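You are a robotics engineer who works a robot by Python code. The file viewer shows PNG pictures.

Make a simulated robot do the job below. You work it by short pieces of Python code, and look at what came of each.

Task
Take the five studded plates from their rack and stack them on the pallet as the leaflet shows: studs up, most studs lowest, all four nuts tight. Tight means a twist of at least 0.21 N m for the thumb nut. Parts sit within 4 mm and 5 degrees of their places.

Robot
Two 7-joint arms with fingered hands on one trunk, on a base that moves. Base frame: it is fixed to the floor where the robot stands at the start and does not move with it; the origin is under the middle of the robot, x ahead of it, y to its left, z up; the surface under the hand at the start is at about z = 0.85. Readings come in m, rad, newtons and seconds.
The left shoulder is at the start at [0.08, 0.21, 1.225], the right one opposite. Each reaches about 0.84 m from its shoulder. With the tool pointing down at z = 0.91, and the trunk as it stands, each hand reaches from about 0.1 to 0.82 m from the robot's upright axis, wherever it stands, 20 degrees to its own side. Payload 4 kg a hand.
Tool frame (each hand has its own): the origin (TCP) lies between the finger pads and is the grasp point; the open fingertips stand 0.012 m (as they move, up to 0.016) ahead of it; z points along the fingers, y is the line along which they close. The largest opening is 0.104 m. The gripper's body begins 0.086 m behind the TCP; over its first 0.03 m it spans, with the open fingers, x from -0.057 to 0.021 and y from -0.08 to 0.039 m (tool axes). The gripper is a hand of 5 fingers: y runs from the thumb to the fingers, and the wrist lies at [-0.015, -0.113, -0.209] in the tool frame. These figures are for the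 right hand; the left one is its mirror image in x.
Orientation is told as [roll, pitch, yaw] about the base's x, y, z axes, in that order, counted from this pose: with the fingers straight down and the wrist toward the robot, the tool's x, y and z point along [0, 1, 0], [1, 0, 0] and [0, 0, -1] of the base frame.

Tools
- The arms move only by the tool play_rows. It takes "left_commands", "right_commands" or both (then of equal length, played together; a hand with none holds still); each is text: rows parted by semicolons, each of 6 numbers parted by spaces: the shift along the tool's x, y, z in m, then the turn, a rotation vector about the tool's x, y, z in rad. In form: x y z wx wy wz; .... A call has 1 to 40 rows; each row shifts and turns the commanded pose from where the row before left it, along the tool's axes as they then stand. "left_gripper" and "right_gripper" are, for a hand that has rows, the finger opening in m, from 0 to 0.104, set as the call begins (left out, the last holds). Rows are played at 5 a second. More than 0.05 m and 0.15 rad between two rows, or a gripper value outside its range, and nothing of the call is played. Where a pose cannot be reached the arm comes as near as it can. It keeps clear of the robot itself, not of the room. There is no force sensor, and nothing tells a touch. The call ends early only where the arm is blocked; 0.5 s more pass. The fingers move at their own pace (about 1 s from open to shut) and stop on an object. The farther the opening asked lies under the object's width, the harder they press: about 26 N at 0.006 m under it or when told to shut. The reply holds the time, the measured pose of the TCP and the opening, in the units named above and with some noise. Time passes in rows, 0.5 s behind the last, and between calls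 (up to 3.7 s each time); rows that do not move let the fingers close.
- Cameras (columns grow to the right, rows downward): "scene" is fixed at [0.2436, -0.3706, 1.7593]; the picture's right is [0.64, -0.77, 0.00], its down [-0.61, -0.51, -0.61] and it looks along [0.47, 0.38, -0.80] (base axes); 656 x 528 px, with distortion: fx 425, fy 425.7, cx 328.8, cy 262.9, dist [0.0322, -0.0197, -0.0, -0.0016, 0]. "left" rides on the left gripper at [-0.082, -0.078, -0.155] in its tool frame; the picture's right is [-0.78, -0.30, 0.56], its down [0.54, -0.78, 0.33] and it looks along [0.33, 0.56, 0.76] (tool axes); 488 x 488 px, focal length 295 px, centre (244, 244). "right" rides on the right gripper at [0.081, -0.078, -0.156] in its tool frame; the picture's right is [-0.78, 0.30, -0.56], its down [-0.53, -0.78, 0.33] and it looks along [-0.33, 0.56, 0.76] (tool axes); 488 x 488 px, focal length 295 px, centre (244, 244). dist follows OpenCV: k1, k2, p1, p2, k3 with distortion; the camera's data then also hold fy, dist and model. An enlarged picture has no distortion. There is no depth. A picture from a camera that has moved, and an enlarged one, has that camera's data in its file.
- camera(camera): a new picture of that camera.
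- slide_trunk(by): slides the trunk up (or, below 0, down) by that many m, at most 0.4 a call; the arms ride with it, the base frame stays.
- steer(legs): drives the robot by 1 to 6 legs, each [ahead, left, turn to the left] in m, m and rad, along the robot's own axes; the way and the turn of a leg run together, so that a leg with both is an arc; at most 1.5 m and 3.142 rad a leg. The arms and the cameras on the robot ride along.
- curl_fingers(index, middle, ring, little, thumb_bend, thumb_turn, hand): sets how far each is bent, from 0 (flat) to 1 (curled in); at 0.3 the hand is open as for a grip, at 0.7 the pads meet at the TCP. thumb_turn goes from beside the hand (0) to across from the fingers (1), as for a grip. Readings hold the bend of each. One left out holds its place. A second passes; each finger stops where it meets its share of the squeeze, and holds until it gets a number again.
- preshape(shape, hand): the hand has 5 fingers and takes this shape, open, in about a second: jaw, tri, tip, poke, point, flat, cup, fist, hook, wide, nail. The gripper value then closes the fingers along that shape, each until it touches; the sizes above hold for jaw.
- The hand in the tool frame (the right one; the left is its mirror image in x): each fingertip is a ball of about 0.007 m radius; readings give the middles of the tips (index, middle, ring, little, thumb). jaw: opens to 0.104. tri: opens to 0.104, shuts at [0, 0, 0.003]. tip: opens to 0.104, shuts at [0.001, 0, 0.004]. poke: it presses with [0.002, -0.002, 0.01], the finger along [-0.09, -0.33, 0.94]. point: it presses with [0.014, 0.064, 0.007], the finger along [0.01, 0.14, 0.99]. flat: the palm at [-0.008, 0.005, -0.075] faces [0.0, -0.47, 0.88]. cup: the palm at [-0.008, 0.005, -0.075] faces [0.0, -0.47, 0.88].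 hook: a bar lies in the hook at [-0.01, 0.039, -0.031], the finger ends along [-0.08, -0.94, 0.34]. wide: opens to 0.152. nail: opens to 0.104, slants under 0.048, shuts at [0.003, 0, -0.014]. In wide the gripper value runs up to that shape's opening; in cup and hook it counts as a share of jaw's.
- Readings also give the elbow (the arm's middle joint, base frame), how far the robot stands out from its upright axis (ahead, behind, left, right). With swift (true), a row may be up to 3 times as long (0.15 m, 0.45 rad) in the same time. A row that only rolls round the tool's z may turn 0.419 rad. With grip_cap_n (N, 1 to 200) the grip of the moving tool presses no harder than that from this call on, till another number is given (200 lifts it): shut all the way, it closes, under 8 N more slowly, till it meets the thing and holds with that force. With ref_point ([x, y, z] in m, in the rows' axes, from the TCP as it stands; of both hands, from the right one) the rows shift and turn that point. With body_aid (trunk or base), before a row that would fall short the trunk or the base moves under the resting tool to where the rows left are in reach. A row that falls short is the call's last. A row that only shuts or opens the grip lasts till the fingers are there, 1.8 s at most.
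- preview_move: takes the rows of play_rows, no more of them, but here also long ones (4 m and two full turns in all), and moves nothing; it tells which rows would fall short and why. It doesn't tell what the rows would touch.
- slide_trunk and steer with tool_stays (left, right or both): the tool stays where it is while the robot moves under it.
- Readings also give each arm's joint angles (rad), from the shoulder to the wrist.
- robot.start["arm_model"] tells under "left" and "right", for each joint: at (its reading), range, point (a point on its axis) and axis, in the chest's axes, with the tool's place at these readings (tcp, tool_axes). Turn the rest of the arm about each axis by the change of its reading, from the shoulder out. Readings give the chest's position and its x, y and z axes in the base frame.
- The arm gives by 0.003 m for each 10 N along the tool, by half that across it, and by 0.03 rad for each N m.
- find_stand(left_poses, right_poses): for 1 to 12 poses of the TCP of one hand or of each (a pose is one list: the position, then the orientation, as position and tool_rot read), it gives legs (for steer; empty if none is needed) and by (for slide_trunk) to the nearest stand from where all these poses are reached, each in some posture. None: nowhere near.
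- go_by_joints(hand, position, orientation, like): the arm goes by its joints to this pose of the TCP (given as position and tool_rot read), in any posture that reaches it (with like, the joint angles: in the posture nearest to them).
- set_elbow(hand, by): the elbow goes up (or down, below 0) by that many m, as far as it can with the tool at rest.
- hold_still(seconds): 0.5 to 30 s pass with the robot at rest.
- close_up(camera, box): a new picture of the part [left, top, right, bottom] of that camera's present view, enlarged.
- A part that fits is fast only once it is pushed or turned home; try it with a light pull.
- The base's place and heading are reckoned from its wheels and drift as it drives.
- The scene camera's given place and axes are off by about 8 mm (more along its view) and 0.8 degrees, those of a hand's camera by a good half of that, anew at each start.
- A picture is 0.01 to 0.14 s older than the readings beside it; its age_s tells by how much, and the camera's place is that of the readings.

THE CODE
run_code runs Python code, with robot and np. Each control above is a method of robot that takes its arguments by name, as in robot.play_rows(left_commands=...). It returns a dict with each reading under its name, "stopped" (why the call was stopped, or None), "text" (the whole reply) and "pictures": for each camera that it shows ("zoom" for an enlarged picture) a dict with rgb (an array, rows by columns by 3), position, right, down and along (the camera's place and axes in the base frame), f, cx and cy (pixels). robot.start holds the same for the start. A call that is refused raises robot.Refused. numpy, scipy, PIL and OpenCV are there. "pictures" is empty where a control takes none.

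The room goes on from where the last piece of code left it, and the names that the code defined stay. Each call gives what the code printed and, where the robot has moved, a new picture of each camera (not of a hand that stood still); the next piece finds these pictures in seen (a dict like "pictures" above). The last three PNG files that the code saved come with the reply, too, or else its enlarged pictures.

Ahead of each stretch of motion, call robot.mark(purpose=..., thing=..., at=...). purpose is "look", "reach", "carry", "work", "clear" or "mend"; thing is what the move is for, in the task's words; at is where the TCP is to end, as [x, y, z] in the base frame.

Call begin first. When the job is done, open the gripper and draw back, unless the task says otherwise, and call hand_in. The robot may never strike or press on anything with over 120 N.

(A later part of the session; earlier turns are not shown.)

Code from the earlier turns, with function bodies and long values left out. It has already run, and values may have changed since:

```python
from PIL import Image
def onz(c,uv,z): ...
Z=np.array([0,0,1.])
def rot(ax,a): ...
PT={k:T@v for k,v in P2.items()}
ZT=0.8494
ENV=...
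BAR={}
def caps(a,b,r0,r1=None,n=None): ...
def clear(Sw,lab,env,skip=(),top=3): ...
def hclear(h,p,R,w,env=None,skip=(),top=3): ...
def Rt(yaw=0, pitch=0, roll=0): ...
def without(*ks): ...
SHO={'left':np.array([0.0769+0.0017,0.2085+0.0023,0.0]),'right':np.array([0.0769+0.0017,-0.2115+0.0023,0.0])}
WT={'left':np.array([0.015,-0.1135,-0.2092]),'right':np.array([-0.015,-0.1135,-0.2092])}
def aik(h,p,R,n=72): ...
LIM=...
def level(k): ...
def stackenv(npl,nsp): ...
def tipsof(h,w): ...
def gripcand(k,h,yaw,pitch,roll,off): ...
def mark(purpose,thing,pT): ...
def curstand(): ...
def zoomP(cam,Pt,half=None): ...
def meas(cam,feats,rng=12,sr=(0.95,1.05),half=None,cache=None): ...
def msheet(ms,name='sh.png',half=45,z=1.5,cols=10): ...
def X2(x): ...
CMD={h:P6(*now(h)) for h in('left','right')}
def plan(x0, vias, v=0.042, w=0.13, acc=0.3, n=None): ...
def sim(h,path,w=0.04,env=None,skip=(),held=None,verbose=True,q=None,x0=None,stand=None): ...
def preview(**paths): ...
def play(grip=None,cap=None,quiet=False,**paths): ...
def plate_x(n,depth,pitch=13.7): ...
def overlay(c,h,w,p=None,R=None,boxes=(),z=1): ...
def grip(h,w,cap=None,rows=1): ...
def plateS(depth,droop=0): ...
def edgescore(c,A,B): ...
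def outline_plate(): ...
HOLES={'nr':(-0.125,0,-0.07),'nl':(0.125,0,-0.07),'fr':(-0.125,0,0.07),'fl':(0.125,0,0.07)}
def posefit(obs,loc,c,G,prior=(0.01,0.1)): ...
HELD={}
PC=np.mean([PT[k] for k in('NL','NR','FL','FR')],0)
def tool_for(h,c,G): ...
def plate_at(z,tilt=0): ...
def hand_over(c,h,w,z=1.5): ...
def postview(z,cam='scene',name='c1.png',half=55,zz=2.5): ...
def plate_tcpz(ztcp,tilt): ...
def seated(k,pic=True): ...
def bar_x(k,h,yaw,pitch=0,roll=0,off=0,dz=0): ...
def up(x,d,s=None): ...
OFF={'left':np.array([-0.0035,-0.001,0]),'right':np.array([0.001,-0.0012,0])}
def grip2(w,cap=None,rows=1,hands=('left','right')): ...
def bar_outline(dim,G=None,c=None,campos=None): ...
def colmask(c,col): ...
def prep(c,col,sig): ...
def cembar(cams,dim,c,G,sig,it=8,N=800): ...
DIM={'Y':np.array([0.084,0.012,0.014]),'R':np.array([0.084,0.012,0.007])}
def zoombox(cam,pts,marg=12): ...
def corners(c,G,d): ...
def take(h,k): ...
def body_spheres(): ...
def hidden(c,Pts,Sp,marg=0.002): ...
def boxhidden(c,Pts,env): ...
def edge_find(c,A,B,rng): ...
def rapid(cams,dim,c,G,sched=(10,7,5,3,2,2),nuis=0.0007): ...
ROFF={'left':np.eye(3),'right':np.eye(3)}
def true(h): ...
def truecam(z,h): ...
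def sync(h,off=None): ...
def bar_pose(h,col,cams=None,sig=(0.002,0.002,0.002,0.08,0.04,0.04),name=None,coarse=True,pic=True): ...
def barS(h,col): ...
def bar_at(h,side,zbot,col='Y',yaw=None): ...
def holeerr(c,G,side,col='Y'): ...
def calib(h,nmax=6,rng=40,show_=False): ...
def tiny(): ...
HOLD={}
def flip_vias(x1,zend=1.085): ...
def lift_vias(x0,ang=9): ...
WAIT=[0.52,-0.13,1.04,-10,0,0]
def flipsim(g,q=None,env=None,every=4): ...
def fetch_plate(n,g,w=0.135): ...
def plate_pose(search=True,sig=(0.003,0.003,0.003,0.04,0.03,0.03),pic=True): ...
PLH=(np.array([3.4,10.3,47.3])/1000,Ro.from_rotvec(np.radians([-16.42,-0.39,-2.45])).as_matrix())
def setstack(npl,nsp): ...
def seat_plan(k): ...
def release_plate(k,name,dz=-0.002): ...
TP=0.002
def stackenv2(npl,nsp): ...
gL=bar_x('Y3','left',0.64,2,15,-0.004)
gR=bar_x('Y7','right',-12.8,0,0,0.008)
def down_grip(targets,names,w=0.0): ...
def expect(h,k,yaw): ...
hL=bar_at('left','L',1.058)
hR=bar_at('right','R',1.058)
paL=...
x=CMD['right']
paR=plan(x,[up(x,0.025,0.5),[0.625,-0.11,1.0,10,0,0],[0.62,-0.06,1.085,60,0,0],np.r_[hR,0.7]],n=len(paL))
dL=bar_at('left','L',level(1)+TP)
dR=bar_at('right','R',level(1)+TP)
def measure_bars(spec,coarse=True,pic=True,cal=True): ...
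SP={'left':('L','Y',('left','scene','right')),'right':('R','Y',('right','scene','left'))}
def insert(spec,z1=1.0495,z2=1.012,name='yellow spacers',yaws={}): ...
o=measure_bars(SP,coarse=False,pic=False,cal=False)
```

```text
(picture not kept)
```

```python
def slide_home(o,zs,name='yellow spacers',col='Y'):
    ps={}
    for h,(c,G) in o.items():
        d=up(CMD[h],-(c[2]-DIM[col][2]-zs-0.0005)); print(h,hclear(h,*X2(d),0.042))
        ps[h]=plan(CMD[h],[up(d,min(0.012,(CMD[h][2]-d[2])/2),0.45),np.r_[d,0.15]])
    if preview(**ps):
        mark('carry',name,list(ps.values())[0][-1]); return play(quiet=True,**ps)
r=slide_home(o,level(1)+TP)
o=measure_bars({'left':('L','Y',('left','scene')),'right':('R','Y',('right','left'))},coarse=False,pic=False,cal=False)
gap=[o[h][0][2]-0.014-level(1)-TP for h in o]; print(gap)
if max(gap)<0.004:
    mark('clear','yellow spacers',up(CMD['left'],0.14)); r=grip2(0.040); HOLD={}; setstack(2,2)
```

```text
left [(0.0044, 'pl1', 'index'), (0.0123, 'sp0L', 'thumb'), (0.0142, 'postNL', 'palm')]
right [(0.0032, 'pl1', 'middle'), (0.013, 'sp0R', 'index'), (0.0182, 'postFR', 'palm')]
preview: every row is in reach
["left joints allow a turn about the tool's z of: [1.571, -6.283]", "right joints allow a turn about the tool's z of: [4.189, -0.698]"]
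left bar [0.6297 0.2899 0.945 ] ypr [0.25 0.69 0.23] in hand [ 4.4 -5.9  2.9] [ -0.6  -15.3   -3.69] {'n': [64, 98], 'med': 0.33, 'out': 12, 'sd': [0.2, 0.37, 0.51, 0.29, 0.12, 0.08]} ex [[-1.3, -1.2, -0.6], [0.0, 0.0, 0.0]]
L hole bottoms - post tips mm [  -0.8   -2.  -114.2] [  -0.9   -1.4 -116. ]
right bar [0.6313 0.0395 0.9428] ypr [179.75   0.28   1.02] in hand [-7.9 -2.3  0.9] [ 0.5  -0.43  4.11] {'n': [54, 98], 'med': 0.26, 'out': 18, 'sd': [0.5, 0.55, 0.59, 0.39, 0.08, 0.13]} ex [[1.4, 0.8, -0.1], [-1.4, -0.8, 0.1]]
R hole bottoms - post tips mm [   1.1   -1.9 -117.7] [   1.    -2.6 -117.1]
[np.float64(0.0015709201951211744), np.float64(-0.0006313651683742521)]
left t 107.7 [0.6271 0.2878 0.9452] [-93.79   1.24  14.49] w 0.0385 q [-1.28, 0.49, 2.08, 1.74, 0.24, -1.58, -2.12] elbow [0.32 0.28 1.16]
   tips [[-0.005, 0.0274, 0.0039], [0.0109, 0.0277, 0.004], [0.0274, 0.028, 0.0003], [0.0421, 0.0293, -0.0119], [-0.0001, -0.0293, 0.0028]]
right t 107.7 [0.6218 0.043  0.9456] [93.71  0.46  0.06] w 0.0395 q [0.21, 0.96, -1.38, 0.73, 1.68, -1.28, -1.74] elbow [ 0.36 -0.11  1.24]
   tips [[0.0058, 0.0266, 0.0045], [-0.0117, 0.0277, 0.0039], [-0.027, 0.0285, -0.0001], [-0.0425, 0.0298, -0.0142], [0.0005, -0.028, 0.0032]]
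at 108 s; pictures: scene, right, left, none.png
```

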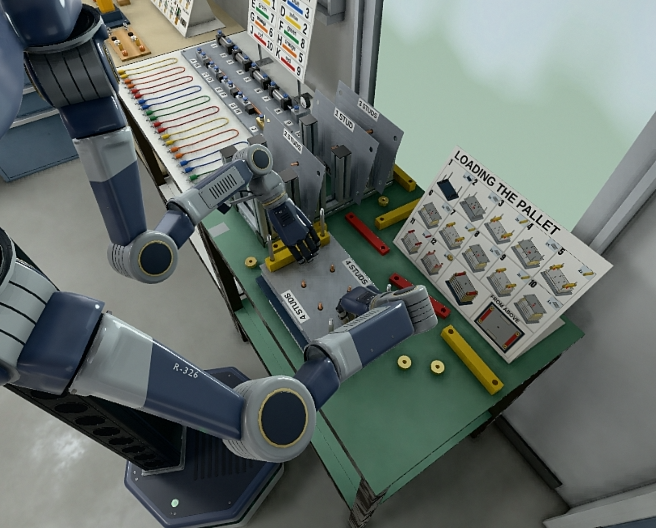

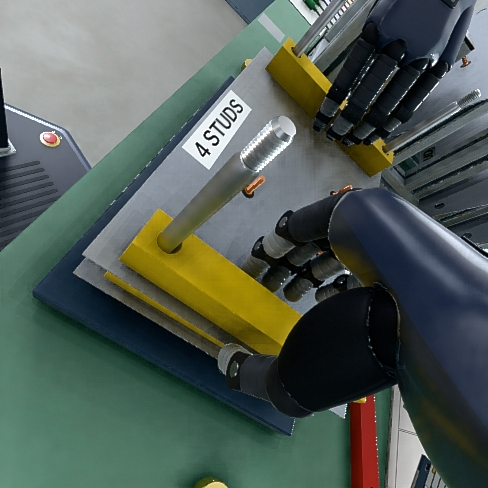

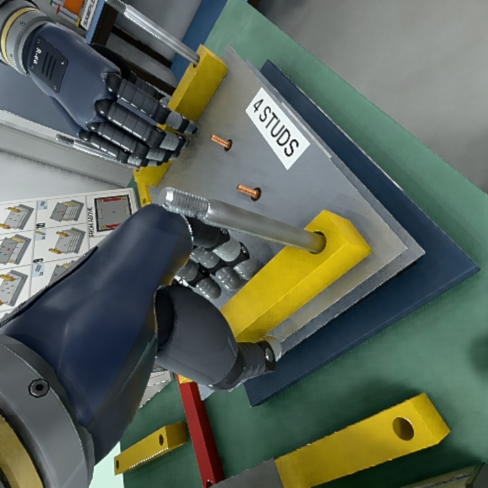

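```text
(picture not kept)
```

```python
sync('left'); sync('right')
g=plate_x(3,0.052,pitch=7)
def above(n,d,pitch):
    x=plate_x(n,0.052,pitch); a=np.radians(pitch*0.5+6.85); x[:3]+=np.array([np.sin(a),0,np.cos(a)])*d; return x
x=CMD['left']
paL=plan(x,[up(x,0.03,0.5),up(x,0.12),[0.70,0.33,1.125,-60,3,8],[0.90,0.47,1.16,-10,5,0],above(3,0.105,7),np.r_[above(3,0.072,7),0.6]])
x=CMD['right']
paR=plan(x,[up(x,0.03,0.5),[0.618,0.01,1.06,88,0,0],[0.57,-0.09,1.075,40,0,0],WAIT],n=len(paL))
sim('left',list(paL)+[g],0.04,skip=('sp1L','pl1')); sim('right',paR,0.04,skip=('sp1R','pl1'))
lv=lift_vias(g,3); rest=plan(g,lv+flip_vias(lv[-1]),w=0.135,v=0.046); print(len(rest))
preview(left=paL,right=paR)
preview(left=list(paL[::-1][::2][::-1])+[g]+list(rest[::-1][::2][::-1])+[[0.583,0.17,0.99,-180,99,-2],[0.49,0.17,0.99,-180,89,0]],right=list(paR[::-1][::2][::-1])); tiny()
```

```text
left 23 rows; ikerr 0.0002 margins [0.57, 0.83, 0.49, 0.41, 2.02, 0.05, 0.89] 
  q [0.41, 1.17, 1.13, 0.44, -0.79, -0.91, -0.46] elbow [0.63 0.4  1.3 ] 
   [(0.0135, 'postNL', 'palm', 1), (0.0136, 'P3', 'palm', 23), (0.0153, 'upL5', 'little', 23), (0.0172, 'sp0L', 'thumb', 1)]
right 22 rows; ikerr 0.0002 margins [0.47, 1.08, 0.91, 0.7, 1.17, 0.6, 1.26] 
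  q [1.4, 0.67, -1.65, 1.83, 0.58, -1.09, 0.15] elbow [ 0.11 -0.13  1.19] 
   [(0.0164, 'sp0R', 'index', 1), (0.0183, 'postFR', 'palm', 1), (0.0324, 'postNR', 'palm', 1), (0.0393, 'pl0', 'middle', 1)]
37
preview: every row is in reach
preview: every row is in reach
at 108 s; pictures: scene, none.png
```

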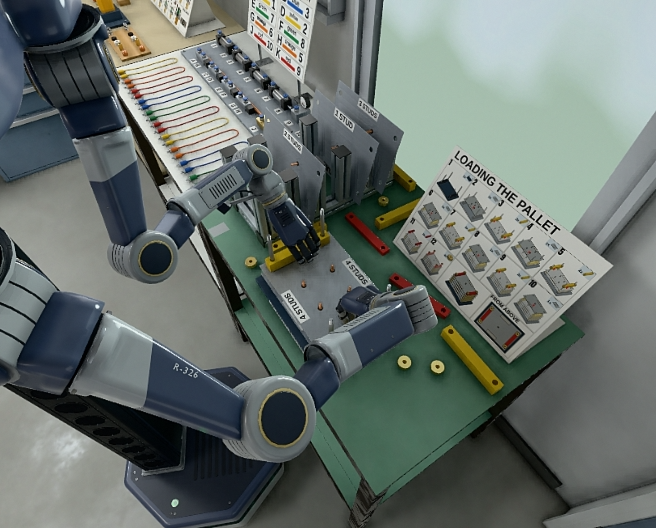

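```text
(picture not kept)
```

```python
mark('reach','3-stud plate',g); r=play(left=paL,right=paR,grip={'left':0.036})
calib('left')
p,R=true('left'); print(p)
z=zoomP('scene',p+[0,0,0.0]); zl=truecam(zoomP('left',p,half=130),'left')
Image.fromarray(np.hstack([overlay(z,'left',0,p=p,R=R,boxes=[ENV['P3']])[:488],overlay(zl,'left',0,p=p,R=R,boxes=[ENV['P3']])])).save('c1.png')
```

```text
["left joints allow a turn about the tool's z of: [0.349, -0.873]", "right joints allow a turn about the tool's z of: [1.571, -3.316]"]
left t 113.0 [1.0075 0.5136 1.1037] [-0.08  6.82  0.  ] w 0.0371 q [0.42, 1.29, 1.06, 0.46, -0.78, -1.05, -0.44] elbow [0.65 0.4  1.33]
   err mm [ 6.3  0.4 -0.6] deg [ 0.   -0.18 -0.58]
right t 113.0 [ 0.5208 -0.1282  1.0403] [-10.28  -0.34   0.23] w 0.0395 q [1.41, 0.67, -1.67, 1.85, 0.57, -1.08, 0.17] elbow [ 0.11 -0.13  1.19]
   err mm [0.8 1.8 0.3] deg [ 0.17 -0.38 -0.28]
left off [-1.2  2.4 -0.1] [ 0.04  0.02 -0.  ] {'Y5b': 0.0}
[1.0064 0.516  1.1036]
at 113 s; pictures: scene, right, left, c1.png
```

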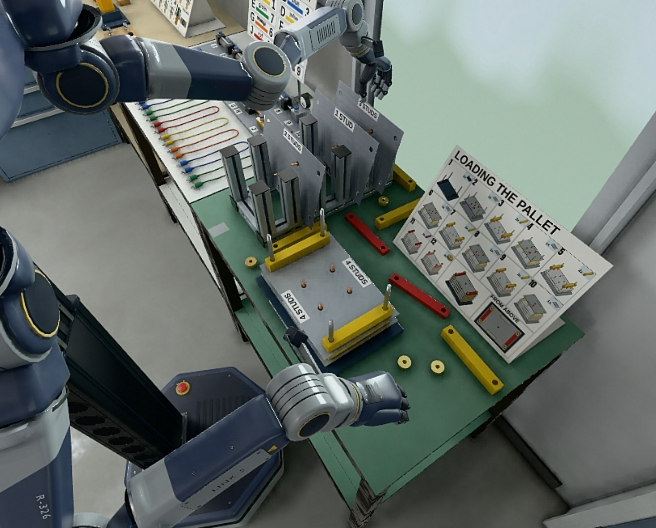

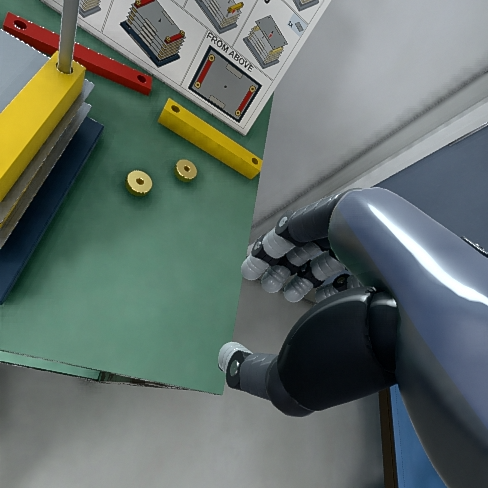

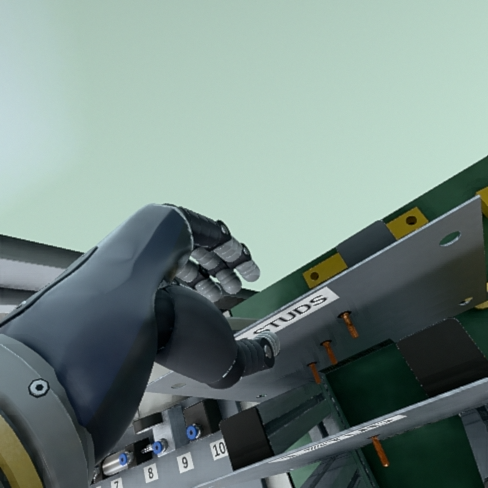

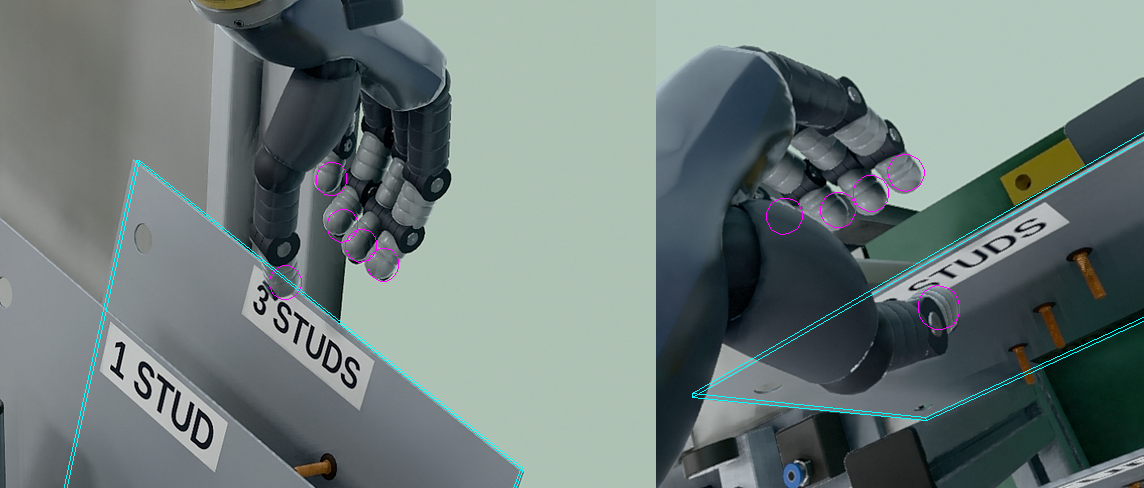

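```python
m=meas('left',{k:(PT[k]-OFF['left'],Z,0.006) for k in('Y5a','Y5b')},rng=40)
q={k:onz(truecam(o['c'],'left'),o['uv'],0.8774) for k,o in m.items()}; print(q,{k:o['s'] for k,o in m.items()})
PT['Y5a']=PT['Y5b']+(q['Y5a']-q['Y5b']); print(PT['Y5a'],np.linalg.norm(q['Y5a']-q['Y5b']))
e=PT['Y5a']-PT['Y5b']; e/=np.linalg.norm(e); c=PT['Y5b']+0.07*e; c[2]=ZT+0.014; BAR['Y5']=(c,np.array([e,np.cross(Z,e),Z]).T,DIM['Y']); ENV['Y5']=BAR['Y5']
sync('left'); pa=plan(CMD['left'],[np.r_[g,0.5]])
mark('reach','3-stud plate',g); r=play(left=pa)
r=grip('left',0.0)
def fetch_plate(n,ang=9,w=0.135):
    ENV.pop(f'P{n}',None)
    sync('left'); lv=lift_vias(CMD['left'],ang); pa=plan(CMD['left'],lv+flip_vias(lv[-1]),w=w,v=0.046)
    for d in(3,20): sim('left',pa[3:],0.002,held=plateS(0.052,d),x0=pa[2],skip=[k for k in ENV if k[:2] in('up','ra')])
    return pa
pa=fetch_plate(3,3); ok=preview(left=pa); tiny()
```

```text
{'Y5a': array([1.0695, 0.5196, 0.8774]), 'Y5b': array([1.0692, 0.3799, 0.8774])} {'Y5a': np.float64(0.5740780635744646), 'Y5b': np.float64(0.6365668809776922)}
[1.0695 0.5196 0.8774] 0.13966767019070622
["left joints allow a turn about the tool's z of: [0.349, -0.873]"]
left t 114.5 [0.9892 0.5116 1.0351] [ 0.51  7.05 -0.17] w 0.0371 q [0.4, 1.16, 1.08, 0.48, -0.72, -0.94, -0.47] elbow [0.63 0.4  1.29]
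   err mm [ 0.9 -1.6  1.7] deg [-0.17  0.05  0.01]
left t 116.6 [0.9892 0.511  1.0348] [ 0.4   7.05 -0.17] w 0.0012 q [0.4, 1.16, 1.08, 0.48, -0.72, -0.94, -0.47] elbow [0.63 0.4  1.29]
   bend [0.7, 0.7, 0.7, 0.71, 0.69, 1.0] tips [[-0.0063, 0.0063, 0.004], [0.0111, 0.0067, 0.0026], [0.0277, 0.0059, 0.0001], [0.0427, 0.0077, -0.0121], [0.0, -0.0096, 0.003]]
left 34 rows; ikerr 0.0002 margins [0.0, 0.63, 1.47, 0.51, 1.51, 0.0, 0.85] 
  q [-1.87, -0.02, 0.69, 1.56, -1.2, -1.61, -1.57] elbow [0.36 0.45 1.12] 
   [(0.0252, 'postNR', 'held', 34), (0.0337, 'postNL', 'held', 34), (0.0388, 'P1', 'held', 7), (0.0512, 'P2', 'held', 13)]
left 34 rows; ikerr 0.0002 margins [0.0, 0.63, 1.47, 0.51, 1.51, 0.0, 0.85] 
  q [-1.87, -0.02, 0.69, 1.56, -1.2, -1.61, -1.57] elbow [0.36 0.45 1.12] 
   [(0.024, 'postFR', 'held', 34), (0.0324, 'postFL', 'held', 34), (0.0332, 'postNR', 'held', 34), (0.0377, 'P1', 'held', 16)]
preview: every row is in reach
at 117 s; pictures: scene, left, none.png
```

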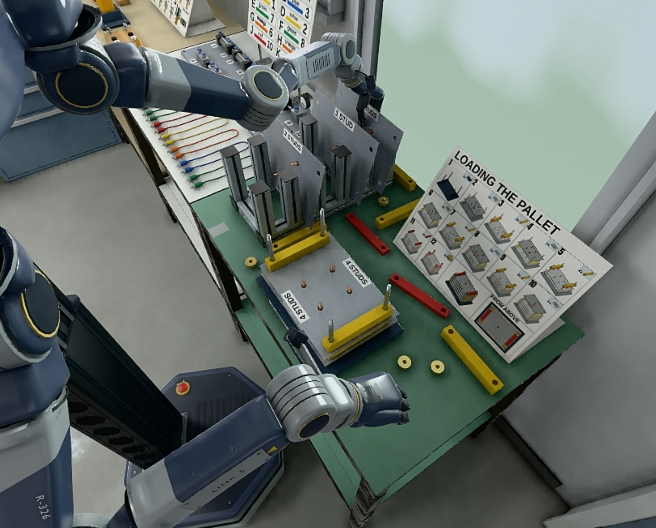

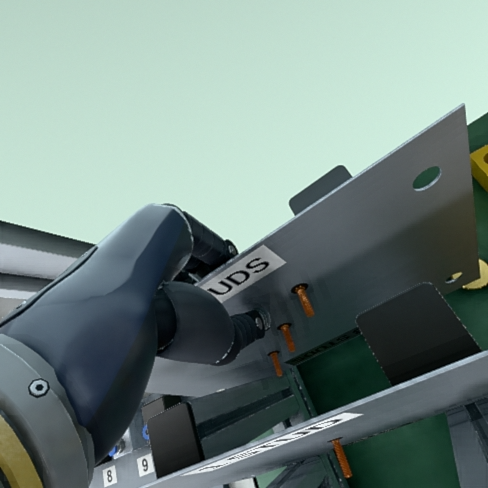

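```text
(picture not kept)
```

```python
x0=CMD['left'].copy(); lv=lift_vias(x0,3)
p1=plan(x0,[lv[0],np.r_[x0+(lv[0][:6]-x0)*2,0.4]])
mark('carry','3-stud plate',[0.583,0.17,1.085]); r=play(left=p1,grip={'left':0.0}); print(r['left_fingertips'],r['left_bend'])
HELD['left']=(np.array([0.003,0,0.048]),np.eye(3))
c,G,m=plate_pose(sig=(0.003,0.003,0.006,0.08,0.03,0.04))
```

```text
["left joints allow a turn about the tool's z of: [0.524, -1.047]"]
left t 117.9 [0.9928 0.512  1.0936] [ 0.4   7.05 -0.17] w 0.0004 q [0.35, 1.24, 1.1, 0.6, -0.76, -1.07, -0.49] elbow [0.63 0.39 1.32]
   err mm [ 1.6 -1.4 -1. ] deg [-0.04 -0.02  0.  ]
[[-0.0029, 0.0055, 0.0031], [0.0123, 0.0047, 0.0032], [0.0269, 0.0042, 0.0003], [0.043, 0.0041, -0.0132], [0.0, -0.0039, 0.0019]] [0.71, 0.71, 0.71, 0.71, 0.71, 1.0]
in hand [15.1 13.2 50.1] [-9.5   4.88 -6.67] res [0. 0.]
holes-posts mm {'NL': [450.5, 107.7, 54.8], 'NR': [420.6, 605.3, 76.5], 'FL': [315.6, 120.6, -84.6], 'FR': [285.7, 618.1, -62.9]}
at 118 s; pictures: scene, left, sh.png
```

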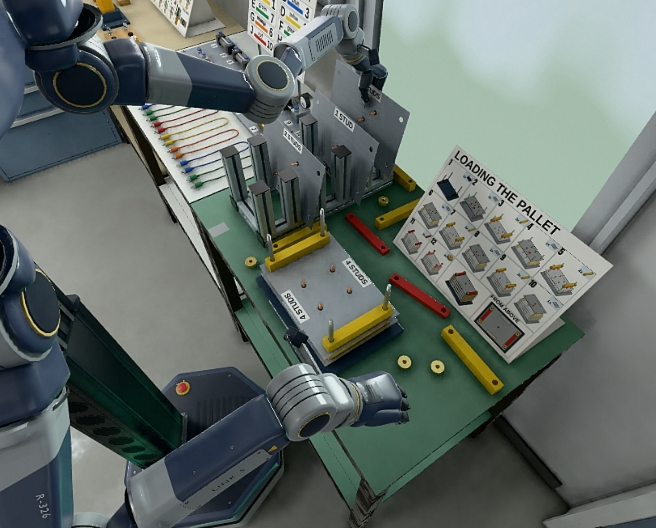

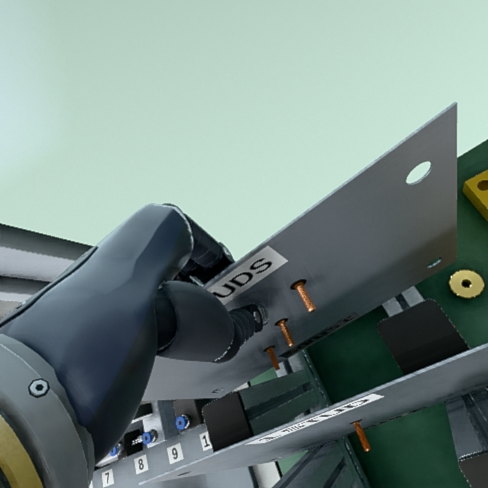

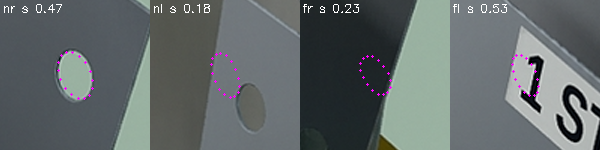

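```python
pa=plan(CMD['left'],[lv[1]]+flip_vias(lv[-1]),w=0.13,v=0.044)
if preview(left=pa):
    mark('carry','3-stud plate',pa[-1]); r=play(left=pa); print(r['left_fingertips'])
    HELD['left']=(PLH[0],rot([0,0,1],-0.03)@PLH[1]); OFF['left']=np.array([-0.002,0,0]); ROFF['left']=np.eye(3)
    c,G,m=plate_pose(sig=(0.004,0.003,0.004,0.04,0.06,0.05))
```

```text
preview: every row is in reach
["left joints allow a turn about the tool's z of: [1.745, -3.142]"]
left t 126.3 [0.5868 0.1666 1.0859] [-179.51  106.29   -2.21] w 0.0005 q [-1.76, -0.01, 0.6, 1.57, -1.2, -1.61, -1.58] elbow [0.36 0.45 1.12]
   err mm [ 3.8 -3.4  0.9] deg [0.21 0.21 0.49]
[[-0.0044, 0.0074, 0.0038], [0.0102, 0.0062, 0.0028], [0.0274, 0.0039, 0.0001], [0.043, 0.0041, -0.0132], [0.0, -0.0039, 0.0019]]
in hand [ 1.4 15.1 47.8] [-18.26  -3.41  -5.85] res [0.1 0.1 0.1 0.1]
holes-posts mm {'NL': [-2.1, -5.2, 32.5], 'NR': [11.6, -3.9, 49.8], 'FL': [-2.4, 2.1, 27.4], 'FR': [11.2, 3.3, 44.8]}
at 126 s; pictures: scene, left, sh.png
```

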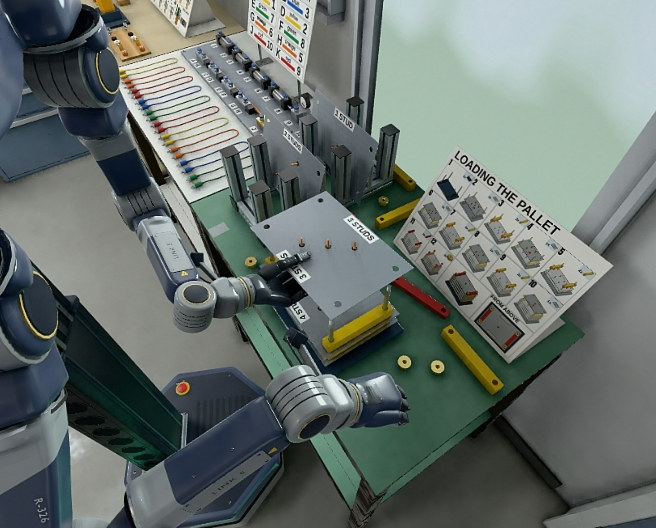

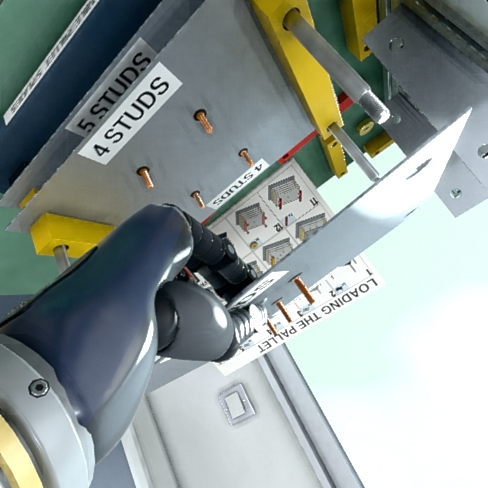

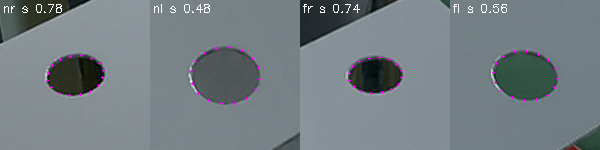

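```python
def plate_err(c,G): return max(np.linalg.norm((c+G@np.array(HOLES[a])-PT[b])[:2]) for a,b in(('nr','NL'),('nl','NR'),('fr','FL'),('fl','FR')))
def thread_plate(name,zend=1.028):
    sync('left'); x=plate_at(1.056); pa=plan(CMD['left'],[np.r_[x,0.4]])
    mark('carry',name,x); play(left=pa,quiet=True)
    c,G,m=plate_pose(search=False,pic=False)
    if plate_err(c,G)>0.0032: print('not aligned'); msheet([m],half=50); return False
    sync('left'); x=plate_at(zend); pa=plan(CMD['left'],[np.r_[plate_at(1.051),0.2],np.r_[x,0.25]])
    mark('carry',name,x); play(left=pa); postview(zend+0.003); return True
thread_plate('3-stud plate')
```

```text
["left joints allow a turn about the tool's z of: [1.396, -2.967]"]
in hand [ 0.6 15.5 48.9] [-18.   -3.1  -5.6] res [0.3 0.3 0.2 0.2]
holes-posts mm {'NL': [1.8, 0.6, 10.1], 'NR': [-1.6, 0.9, 8.6], 'FL': [1.7, -1.3, 10.5], 'FR': [-1.7, -1.1, 9.1]}
["left joints allow a turn about the tool's z of: [1.396, -2.618]"]
left t 128.8 [0.5806 0.1688 1.0273] [177.91 107.81  -6.05] w 0.0004 q [-1.55, -0.03, 0.35, 1.36, -1.22, -1.56, -1.44] elbow [0.36 0.46 1.12]
   err mm [ 1.5 -0.4 -0.5] deg [0.07 0.09 0.1 ]
at 129 s; pictures: scene, left, c1.png
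```

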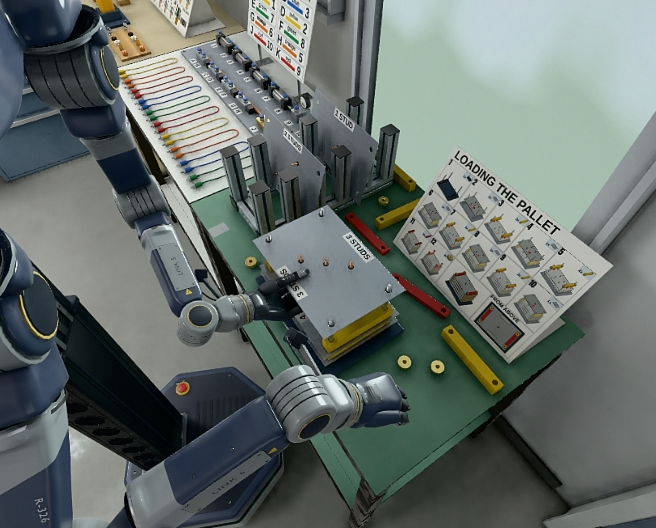

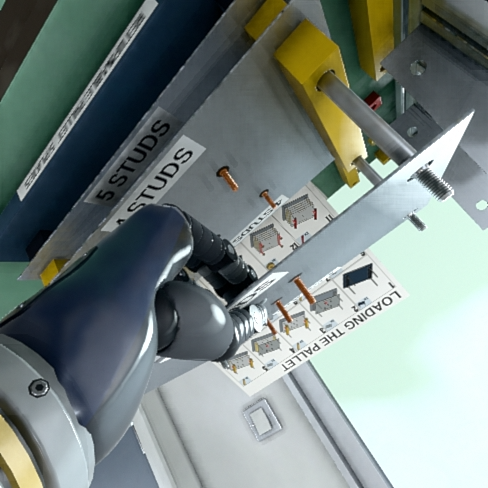

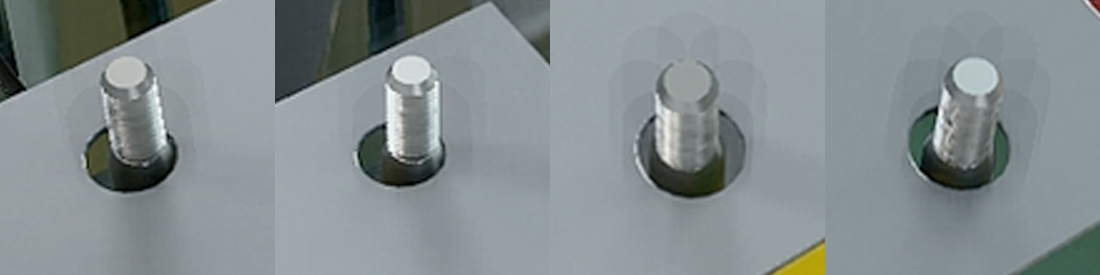

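```python
pa,pb,pc=seat_plan(2)
if preview(left=list(pa)+list(pb)+list(pc)):
    mark('carry','3-stud plate',pa[-1]); r=play(left=pa,quiet=True)
    c,G,m=plate_pose(search=False,pic=False)
    if abs(c[2]-(level(2)+0.029))<0.008:
        r=release_plate(2,'3-stud plate',-0.002); seated(2); setstack(3,2)
```

```text
[   0.5795    0.1691    0.9895 -182.8987  100.8746   -5.6766] (0.0014, 'pl1', 'middle') [(0.0051, 'pl1', 'middle'), (0.0186, 'st3', 'ring'), (0.0253, 'st2', 'index')] [(0.0032, 'pl1', 'middle'), (0.0126, 'st3', 'ring'), (0.0205, 'st2', 'index')]
preview: every row is in reach
["left joints allow a turn about the tool's z of: [1.396, -2.618]"]
in hand [ 0.8 14.8 49.6] [-18.47  -3.05  -5.67] res [0.  0.  0.1 0.1]
holes-posts mm {'NL': [1.7, 0.0, -53.8], 'NR': [1.5, 0.3, -52.7], 'FL': [0.6, -0.2, -71.4], 'FR': [0.3, 0.0, -70.3]}
["left joints allow a turn about the tool's z of: [1.745, -3.142]"]
["left joints allow a turn about the tool's z of: [1.571, -2.618]"]
left t 134.5 [0.4872 0.1702 0.9957] [177.08  88.81   0.  ] w 0.0776 q [-1.6, -0.03, 0.18, 1.51, -0.87, -1.71, -1.34] elbow [0.37 0.46 1.12]
   err mm [1.2 0.7 1.8] deg [ 0.    0.19 -0.02]
plate [ 0.9  0.8 -0.2] [0.   0.08 0.16] [0.2 0.2 0.2 0.1]
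at 134 s; pictures: scene, left, c1.png
```

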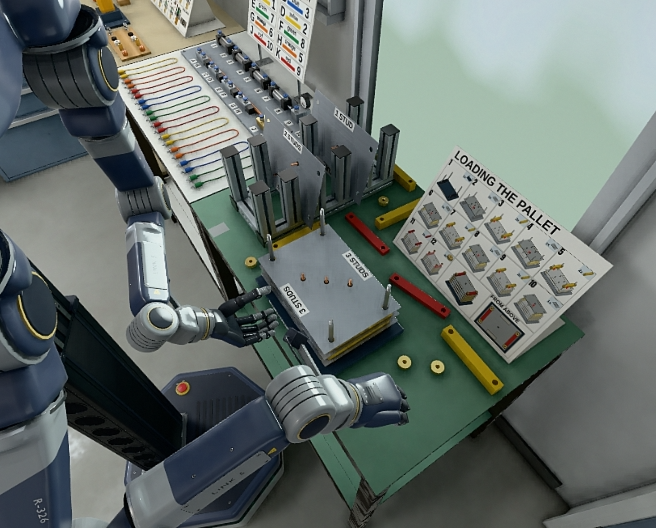

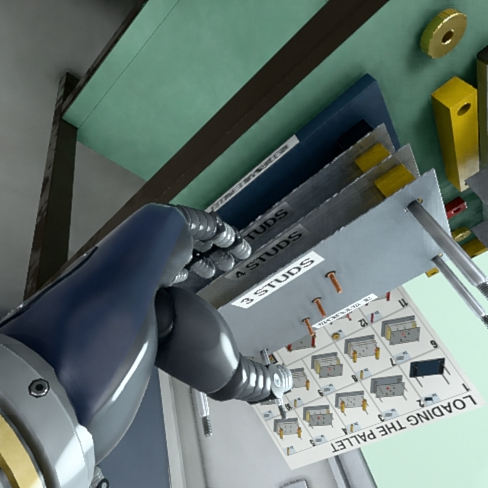

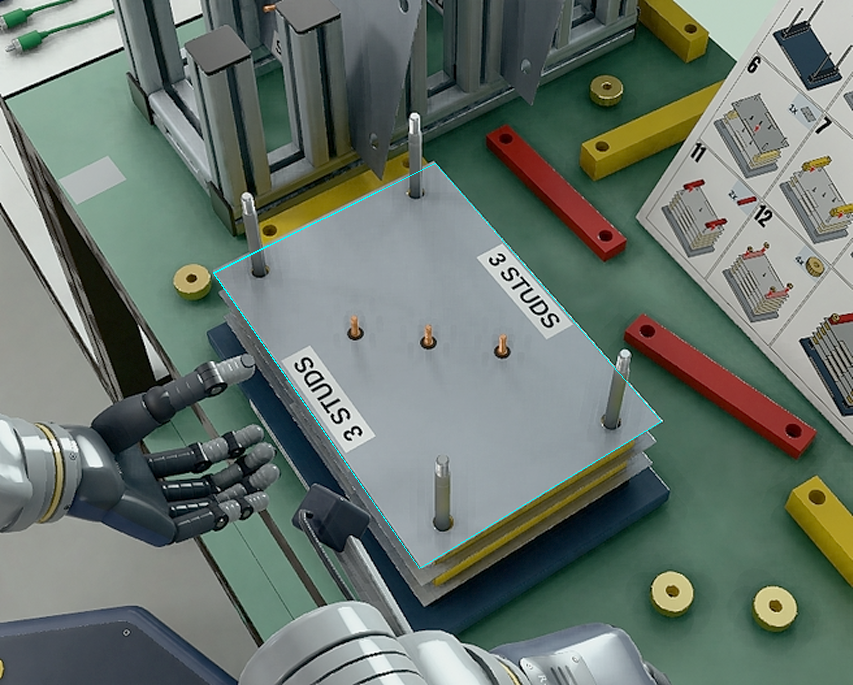

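```python
for k in BAR:
    if k in ENV: BAR[k]=(BAR[k][0],BAR[k][1],DIM[k[0]]); ENV[k]=BAR[k]
def armrange(h,x,stand,zc,env):
    Rb=rot(Z,np.radians(stand[2])); o=np.array([stand[0],stand[1],zc]); p,R=X2(x); Q,E=aik(h,Rb.T@(p-o),Rb.T@R,24)
    if not len(Q): return None
    W=p+R@WT[h]; S_=Rb@SHO[h]+o; cl=[]
    for e in E@Rb.T+o:
        A=np.vstack([caps(S_,e,0.052,0.05),caps(e,W,0.048,0.043)]); cl.append(clear(A,['a']*len(A),env,top=1)[0])
    mg=np.minimum(Q-LIM[:,0],LIM[:,1]-Q).min(1)
    return round(float(np.linalg.norm(W-S_)),3),round(float(mg.max()),2),min(cl)[:2],max(cl)[:2]
def scan(k,h,yaw,env,pis,ros,offs,place=None,top=5,minf=2):
    out=[]
    for pi in pis:
        for ro in ros:
            for off in offs:
                p,R,hz,ok=gripcand(k,h,yaw,pi,ro,off)
                if not(ok[4] and ok[:4].sum()>=minf): continue
                c1=hclear(h,p,R,0.038,env,skip=(k,'table'),top=1)[0]; c2=(1,)
                if place:
                    side,pyaw,npl=place; e2={**{a:b for a,b in env.items() if a[:2] not in('pl','sp','st')},**stackenv(npl,npl-1)}
                    p2=np.array([PC[0],0.2917 if side=='L' else 0.0415,p[2]-ZT+level(npl-1)+TP])+Rt(pyaw)[:,0]*off
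                    c2=hclear(h,p2,Rt(pyaw,pi,ro),0.038,e2,skip=[f'pl{npl-1}',f'sp{npl-2}{side}'],top=1)[0]
                out.append((min(c1[0],c2[0],0.012)-5e-5*(abs(pi)+0.5*abs(ro))-0.03*abs(off),pi,ro,off,c1,c2,int(ok[:4].sum())))
    out.sort(key=lambda x:-x[0])
    for o in out[:top]: print('  ',k,yaw,o[1:])
    return out
A_=curstand()[0]; B_=(0.205,0.24,-45)
o4=scan('Y4','left',87,ENV,(-5,0,5,10),(-30,-25,-20,-15),(0,0.015,0.03),('L',90,3))
for o in o4[:3]:
    x=bar_x('Y4','left',87,*o[1:4])
    for sd in(A_,B_): print(o[1:4],sd[2],[(zc,armrange('left',x,sd,zc,ENV)) for zc in(1.2,1.26,1.32)])
E5=without('P2','Y4')
o5=scan('Y5','left',0,E5,(-10,-5,0,5,10),(10,15,20,25,30,35),(-0.075,-0.068,-0.06,-0.05),('L',-90,4))
for o in o5[:3]:
    x=bar_x('Y5','left',0,*o[1:4])
    for sd in(A_,B_): print(o[1:4],sd[2],[(zc,armrange('left',x,sd,zc,E5)) for zc in(1.15,1.2,1.26)])
for pi,off in[(0,0.012),(-8,0.02)]:
    x=bar_x('Y6','right',-1.8,pi,0,off); print('Y6',pi,[(zc,armrange('right',x,A_,zc,ENV)) for zc in(1.15,1.2,1.26)])
x=bar_x('Y6','left',-1.8,0,0,0); print('Y6 left',[(zc,armrange('left',x,B_,zc,ENV)) for zc in(1.15,1.2,1.26)]); tiny()
```

```text
Y4 87 (10, -15, 0.03, (0.0113, 'N2', 'middle'), (-0.0007, 'postNL', 'palm'), 4)
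   Y4 87 (5, -15, 0.03, (0.0092, 'leaflet', 'cam'), (-0.0029, 'postNL', 'palm'), 4)
   Y4 87 (5, -30, 0.03, (0.0141, 'N2', 'middle'), (-0.0026, 'postNL', 'palm'), 4)
   Y4 87 (10, -20, 0.03, (0.0117, 'N2', 'middle'), (-0.0026, 'postNL', 'palm'), 4)
   Y4 87 (10, -15, 0.015, (0.0011, 'leaflet', 'cam'), (-0.0046, 'postNL', 'palm'), 4)
(10, -15, 0.03) -25.06287087705965 [(1.2, (0.561, 0.57, (-0.0391, 'postNL'), (0.0687, 'postFL'))), (1.26, (0.576, 0.41, (-0.0042, 'postFL'), (0.0728, 'postFL'))), (1.32, (0.597, 0.07, (0.04, 'postFL'), (0.0705, 'postFL')))]
(10, -15, 0.03) -45 [(1.2, (0.484, 0.85, (-0.0473, 'upR0'), (0.0942, 'leaflet'))), (1.26, (0.502, 0.93, (-0.0442, 'postNL'), (0.0942, 'leaflet'))), (1.32, (0.526, 0.84, (-0.0228, 'postNL'), (0.0942, 'leaflet')))]
(5, -15, 0.03) -25.06287087705965 [(1.2, (0.57, 0.48, (-0.0363, 'postFL'), (0.0665, 'postFL'))), (1.26, (0.586, 0.28, (0.0015, 'postFL'), (0.0675, 'postFL'))), (1.32, None)]
(5, -15, 0.03) -45 [(1.2, (0.491, 0.85, (-0.0444, 'postFL'), (0.0899, 'leaflet'))), (1.26, (0.51, 0.93, (-0.0458, 'postFL'), (0.0899, 'leaflet'))), (1.32, (0.534, 0.79, (-0.016, 'postNL'), (0.0899, 'leaflet')))]
(5, -30, 0.03) -25.06287087705965 [(1.2, (0.529, 0.82, (-0.0624, 'upR0'), (0.0558, 'postFL'))), (1.26, (0.549, 0.68, (-0.0404, 'postNL'), (0.0572, 'postFL'))), (1.32, (0.574, 0.44, (-0.0111, 'postFL'), (0.0551, 'postFL')))]
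(5, -30, 0.03) -45 [(1.2, (0.45, 1.03, (-0.0647, 'upR0'), (0.0813, 'postFL'))), (1.26, (0.472, 1.07, (-0.0471, 'upR0'), (0.0827, 'postFL'))), (1.32, (0.501, 1.0, (-0.0364, 'postNL'), (0.0826, 'postFL')))]
   Y5 0 (10, 10, -0.068, (0.0091, 'upR5', 'wrist'), (0.0129, 'postNL', 'index'), 3)
   Y5 0 (10, 15, -0.05, (0.0061, 'upR5', 'palm'), (0.0157, 'postNL', 'thumb'), 3)
   Y5 0 (5, 15, -0.06, (0.0051, 'leaflet', 'cam'), (0.0136, 'postNL', 'index'), 3)
   Y5 0 (5, 10, -0.068, (0.0038, 'P1', 'wrist'), (0.0135, 'postNL', 'index'), 3)
   Y5 0 (10, 15, -0.06, (0.0037, 'leaflet', 'cam'), (0.013, 'postNL', 'index'), 3)
(10, 10, -0.068) -25.06287087705965 [(1.15, None), (1.2, None), (1.26, None)]
(10, 10, -0.068) -45 [(1.15, (0.588, 0.26, (-0.0326, 'P1'), (-0.0042, 'P1'))), (1.2, (0.594, 0.14, (-0.0242, 'P1'), (-0.0043, 'P1'))), (1.26, None)]
(10, 15, -0.05) -25.06287087705965 [(1.15, None), (1.2, None), (1.26, None)]
(10, 15, -0.05) -45 [(1.15, (0.588, 0.26, (-0.0332, 'P1'), (-0.0045, 'P1'))), (1.2, (0.595, 0.13, (-0.0248, 'P1'), (-0.0052, 'P1'))), (1.26, None)]
(5, 15, -0.06) -25.06287087705965 [(1.15, None), (1.2, None), (1.26, None)]
(5, 15, -0.06) -45 [(1.15, (0.569, 0.49, (-0.042, 'postFL'), (0.0006, 'P1'))), (1.2, (0.577, 0.4, (-0.0307, 'P1'), (0.0, 'P1'))), (1.26, (0.592, 0.18, (-0.0225, 'P1'), (-0.0035, 'P1')))]
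Y6 0 [(1.15, (0.564, 0.54, (-0.0, 'postNR'), (0.1244, 'postFR'))), (1.2, (0.572, 0.46, (0.0197, 'postNR'), (0.1244, 'postFR'))), (1.26, (0.588, 0.25, (0.0545, 'postNR'), (0.1237, 'postFR')))]
Y6 -8 [(1.15, (0.538, 0.76, (-0.0154, 'postNR'), (0.1138, 'postFR'))), (1.2, (0.548, 0.68, (-0.0013, 'postNR'), (0.1138, 'postFR'))), (1.26, (0.567, 0.51, (0.0248, 'postNR'), (0.1138, 'postFR')))]
Y6 left [(1.15, (0.541, 0.74, (-0.0485, 'postNR'), (0.0794, 'postNR'))), (1.2, (0.55, 0.67, (-0.0463, 'postNR'), (0.0876, 'postFR'))), (1.26, (0.566, 0.52, (-0.0125, 'postNR'), (0.0877, 'postFR')))]
at 134 s; pictures: none.png
```

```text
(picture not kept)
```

```python
res=[]
for yaw in(-6,0,6):
    for pi in(-8,-4,0,4,8,12):
        for ro in(6,10,13,16,20):
            for off in(-0.072,-0.066,-0.06,-0.054):
                p,R,hz,ok=gripcand('Y5','left',yaw,pi,ro,off)
                if not(ok[4] and ok[:4].sum()>=2): continue
                c=hclear('left',p,R,0.038,E5,skip=('Y5','table'),top=3); res.append((c[0][0],yaw,pi,ro,off,c))
res.sort(key=lambda x:-x[0])
for r_ in res[:5]+[x for x in res if x[1]==0][:4]+[x for x in res if x[2]<=0][:3]: print(r_[1:])
o4=scan('Y4','left',87,ENV,(0,5,10),(-30,-20,-15,-10),(0.0,0.015,0.03,0.045,0.06,0.068),('L',90,3))
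o4=scan('Y4','left',87,ENV,(0,5,10),(-30,-20,-15,-10),(0.0,0.015,0.03,0.045,0.06,0.068),('R',-90,4))
for sd in[(0.207,0.17,-45),(0.207,0.10,-45),(0.207,0.03,-45),(0.2,0.1,-60)]:
    print(sd)
    print('  Y5',[(zc,armrange('left',bar_x('Y5','left',0,8,12,-0.066),sd,zc,E5)) for zc in(1.2,1.25)])
    print('  Y4',[(zc,armrange('left',bar_x('Y4','left',87,10,-15,0.03),sd,zc,ENV)) for zc in(1.25,1.42)])
    print('  Y6',[(zc,armrange('left',bar_x('Y6','left',-1.8,0,0,0),sd,zc,ENV)) for zc in(1.25,1.42)])
tiny()
```

```text
(6, 12, 16, -0.054, [(0.0119, 'wall', 'middle'), (0.0125, 'leaflet', 'cam'), (0.018, 'railR', 'thumb')])
(6, 12, 13, -0.06, [(0.0114, 'wall', 'middle'), (0.0118, 'leaflet', 'cam'), (0.0151, 'upR5', 'wrist')])
(6, 12, 20, -0.054, [(0.0113, 'leaflet', 'cam'), (0.0117, 'wall', 'middle'), (0.0183, 'railR', 'thumb')])
(6, 12, 10, -0.066, [(0.0109, 'wall', 'middle'), (0.0117, 'upR5', 'wrist'), (0.0119, 'leaflet', 'cam')])
(6, 12, 20, -0.06, [(0.0097, 'leaflet', 'cam'), (0.0111, 'wall', 'middle'), (0.0236, 'railR', 'thumb')])
(0, 12, 13, -0.06, [(0.0088, 'leaflet', 'cam'), (0.0108, 'upR5', 'wrist'), (0.017, 'wall', 'middle')])
(0, 8, 13, -0.06, [(0.0077, 'upR5', 'palm'), (0.0095, 'leaflet', 'cam'), (0.0163, 'P1', 'wrist')])
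(0, 8, 16, -0.054, [(0.0076, 'leaflet', 'cam'), (0.0079, 'upR5', 'palm'), (0.0124, 'railR', 'thumb')])
(0, 12, 10, -0.066, [(0.0074, 'upR5', 'wrist'), (0.011, 'leaflet', 'cam'), (0.017, 'wall', 'middle')])
(6, 0, 16, -0.054, [(0.0027, 'leaflet', 'cam'), (0.0055, 'P1', 'wrist'), (0.0057, 'upR5', 'palm')])
(6, 0, 13, -0.06, [(0.0021, 'P1', 'wrist'), (0.004, 'leaflet', 'cam'), (0.0057, 'upR5', 'palm')])
(0, 0, 20, -0.054, [(-0.0, 'P1', 'wrist'), (0.0011, 'leaflet', 'cam'), (0.0091, 'upR5', 'palm')])
   Y4 87 (10, -30, 0.06, (0.0042, 'R1', 'little'), (0.0079, 'postNL', 'thumb'), 4)
   Y4 87 (5, -30, 0.06, (0.0035, 'R1', 'little'), (0.011, 'postNL', 'palm'), 4)
   Y4 87 (5, -20, 0.06, (0.005, 'R1', 'little'), (0.0028, 'postNL', 'palm'), 4)
   Y4 87 (0, -30, 0.06, (0.0026, 'R1', 'little'), (0.0088, 'postNL', 'palm'), 4)
   Y4 87 (5, -10, 0.06, (0.0076, 'R1', 'little'), (0.0017, 'postNL', 'palm'), 4)
   Y4 87 (0, -30, 0.03, (0.0131, 'leaflet', 'thumb'), (0.0141, 'postFR', 'palm'), 4)
   Y4 87 (5, -20, 0.03, (0.0135, 'N2', 'middle'), (0.0159, 'postFR', 'ring'), 4)
   Y4 87 (0, -15, 0.045, (0.0148, 'leaflet', 'thumb'), (0.014, 'postFR', 'ring'), 4)
   Y4 87 (0, -20, 0.03, (0.0116, 'leaflet', 'thumb'), (0.0157, 'postFR', 'ring'), 4)
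   Y4 87 (0, -20, 0.045, (0.0152, 'leaflet', 'thumb'), (0.014, 'postFR', 'ring'), 4)
(0.207, 0.17, -45)
  Y5 [(1.2, (0.592, 0.19, (-0.0185, 'P1'), (0.0009, 'P1'))), (1.25, None)]
  Y4 [(1.25, (0.487, 0.99, (-0.0486, 'postNL'), (0.0942, 'leaflet'))), (1.42, (0.568, 0.5, (0.047, 'postFL'), (0.0942, 'leaflet')))]
  Y6 [(1.25, (0.508, 0.96, (-0.0403, 'postNR'), (0.1035, 'postFR'))), (1.42, (0.588, 0.25, (0.0613, 'postFR'), (0.0962, 'postFR')))]
(0.207, 0.1, -45)
  Y5 [(1.2, None), (1.25, None)]
  Y4 [(1.25, (0.488, 1.04, (-0.0441, 'postNL'), (0.0942, 'leaflet'))), (1.42, (0.569, 0.49, (0.0543, 'postFL'), (0.0942, 'leaflet')))]
  Y6 [(1.25, (0.459, 1.09, (-0.0479, 'postNR'), (0.1068, 'postFR'))), (1.42, (0.547, 0.69, (0.0343, 'postNR'), (0.1068, 'postFR')))]
(0.207, 0.03, -45)
  Y5 [(1.2, None), (1.25, None)]
  Y4 [(1.25, (0.498, 1.01, (-0.037, 'postNL'), (0.0942, 'leaflet'))), (1.42, (0.578, 0.39, (0.0689, 'postFL'), (0.0942, 'leaflet')))]
  Y6 [(1.25, (0.417, 1.04, (-0.0344, 'postNR'), (0.1068, 'postFR'))), (1.42, (0.511, 0.94, (0.0234, 'postNR'), (0.1068, 'postFR')))]
(0.2, 0.1, -60)
  Y5 [(1.2, None), (1.25, None)]
  Y4 [(1.25, (0.486, 1.05, (-0.0361, 'postNL'), (0.0942, 'leaflet'))), (1.42, (0.567, 0.51, (0.061, 'postFL'), (0.0942, 'leaflet')))]
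  Y6 [(1.25, (0.417, 1.02, (-0.0385, 'pl2'), (0.1068, 'postFR'))), (1.42, (0.512, 0.94, (0.0232, 'postNR'), (0.1068, 'postFR')))]
at 134 s; pictures: none.png
```

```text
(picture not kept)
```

```python
res=[]; E6=without('Y4','Y6')
for yaw in(-6,0,6):
    for pi in(-12,-8,-4,0,4,8):
        for ro in(20,25,30,35,40):
            for off in(-0.06,-0.054,-0.048,-0.04):
                p,R,hz,ok=gripcand('Y5','right',yaw,pi,ro,off); tx=(tipsof('right',0.024)@R.T)[:,1]+p[1]; ok&=tx>0.370
                if not(ok[4] and ok[:4].sum()>=2): continue
                c=hclear('right',p,R,0.038,E6,skip=('Y5','table'),top=3); res.append((c[0][0],yaw,pi,ro,off,c,hz.round(3).tolist(),ok.astype(int).tolist()))
res.sort(key=lambda x:-x[0])
for r_ in res[:4]+[x for x in res if x[1]==0][:5]+[x for x in res if x[2]<0][:2]: print(r_[1:])
o4=scan('Y4','right',87,ENV,(-5,0,5,10),(-30,-20,-15,-10,0),(0.0,0.008,0.015,0.03),('L',90,3))
o4=scan('Y4','right',87,ENV,(-5,0,5,10),(-30,-20,-15,-10,0),(0.0,0.008,0.015,0.03),('R',90,3),top=2)
tiny()
```

```text
(0, -8, 30, -0.06, [(0.0126, 'upR4', 'cam'), (0.0151, 'railR', 'thumb'), (0.0152, 'leaflet', 'wrist')], [0.022, 0.013, 0.008, 0.013, 0.015], [1, 1, 0, 0, 1])
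(-6, 0, 30, -0.06, [(0.0119, 'railR', 'thumb'), (0.013, 'upR5', 'cam'), (0.0183, 'leaflet', 'wrist')], [0.022, 0.013, 0.009, 0.013, 0.02], [1, 1, 0, 0, 1])
(0, -12, 35, -0.06, [(0.0111, 'leaflet', 'wrist'), (0.0141, 'railR', 'thumb'), (0.0185, 'upR5', 'thumb')], [0.025, 0.015, 0.008, 0.011, 0.015], [1, 1, 0, 0, 1])
(-6, -4, 35, -0.06, [(0.0107, 'railR', 'thumb'), (0.0148, 'leaflet', 'wrist'), (0.0151, 'upR5', 'thumb')], [0.024, 0.015, 0.008, 0.011, 0.02], [1, 1, 0, 0, 1])
(0, -8, 30, -0.06, [(0.0126, 'upR4', 'cam'), (0.0151, 'railR', 'thumb'), (0.0152, 'leaflet', 'wrist')], [0.022, 0.013, 0.008, 0.013, 0.015], [1, 1, 0, 0, 1])
(0, -12, 35, -0.06, [(0.0111, 'leaflet', 'wrist'), (0.0141, 'railR', 'thumb'), (0.0185, 'upR5', 'thumb')], [0.025, 0.015, 0.008, 0.011, 0.015], [1, 1, 0, 0, 1])
(0, -4, 30, -0.054, [(0.0105, 'railR', 'thumb'), (0.0134, 'upR5', 'cam'), (0.0135, 'leaflet', 'wrist')], [0.022, 0.013, 0.009, 0.013, 0.018], [1, 1, 1, 0, 1])
(0, -12, 35, -0.054, [(0.0085, 'railR', 'thumb'), (0.013, 'upR5', 'thumb'), (0.0145, 'railB', 'thumb')], [0.025, 0.015, 0.008, 0.011, 0.015], [1, 1, 1, 0, 1])
(0, -8, 35, -0.054, [(0.0082, 'leaflet', 'wrist'), (0.0094, 'railR', 'thumb'), (0.0139, 'upR5', 'thumb')], [0.024, 0.015, 0.008, 0.011, 0.018], [1, 1, 1, 0, 1])
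(0, -8, 30, -0.06, [(0.0126, 'upR4', 'cam'), (0.0151, 'railR', 'thumb'), (0.0152, 'leaflet', 'wrist')], [0.022, 0.013, 0.008, 0.013, 0.015], [1, 1, 0, 0, 1])
(0, -12, 35, -0.06, [(0.0111, 'leaflet', 'wrist'), (0.0141, 'railR', 'thumb'), (0.0185, 'upR5', 'thumb')], [0.025, 0.015, 0.008, 0.011, 0.015], [1, 1, 0, 0, 1])
   Y4 87 (10, -15, 0.0, (0.013, 'N2', 'index'), (0.0252, 'postNL', 'palm'), 3)
   Y4 87 (10, -20, 0.0, (0.0127, 'N2', 'index'), (0.0176, 'postNL', 'palm'), 3)
   Y4 87 (10, -15, 0.008, (0.0114, 'N2', 'middle'), (0.0185, 'postNL', 'palm'), 3)
   Y4 87 (5, -15, 0.015, (0.0125, 'leaflet', 'wrist'), (0.0113, 'postNL', 'palm'), 3)
   Y4 87 (10, -20, 0.008, (0.012, 'N2', 'middle'), (0.0112, 'postNL', 'palm'), 3)
   Y4 87 (10, -15, 0.0, (0.013, 'N2', 'index'), (0.0252, 'postNR', 'palm'), 3)
   Y4 87 (10, -20, 0.0, (0.0127, 'N2', 'index'), (0.0176, 'postNR', 'palm'), 3)
at 134 s; pictures: none.png
```

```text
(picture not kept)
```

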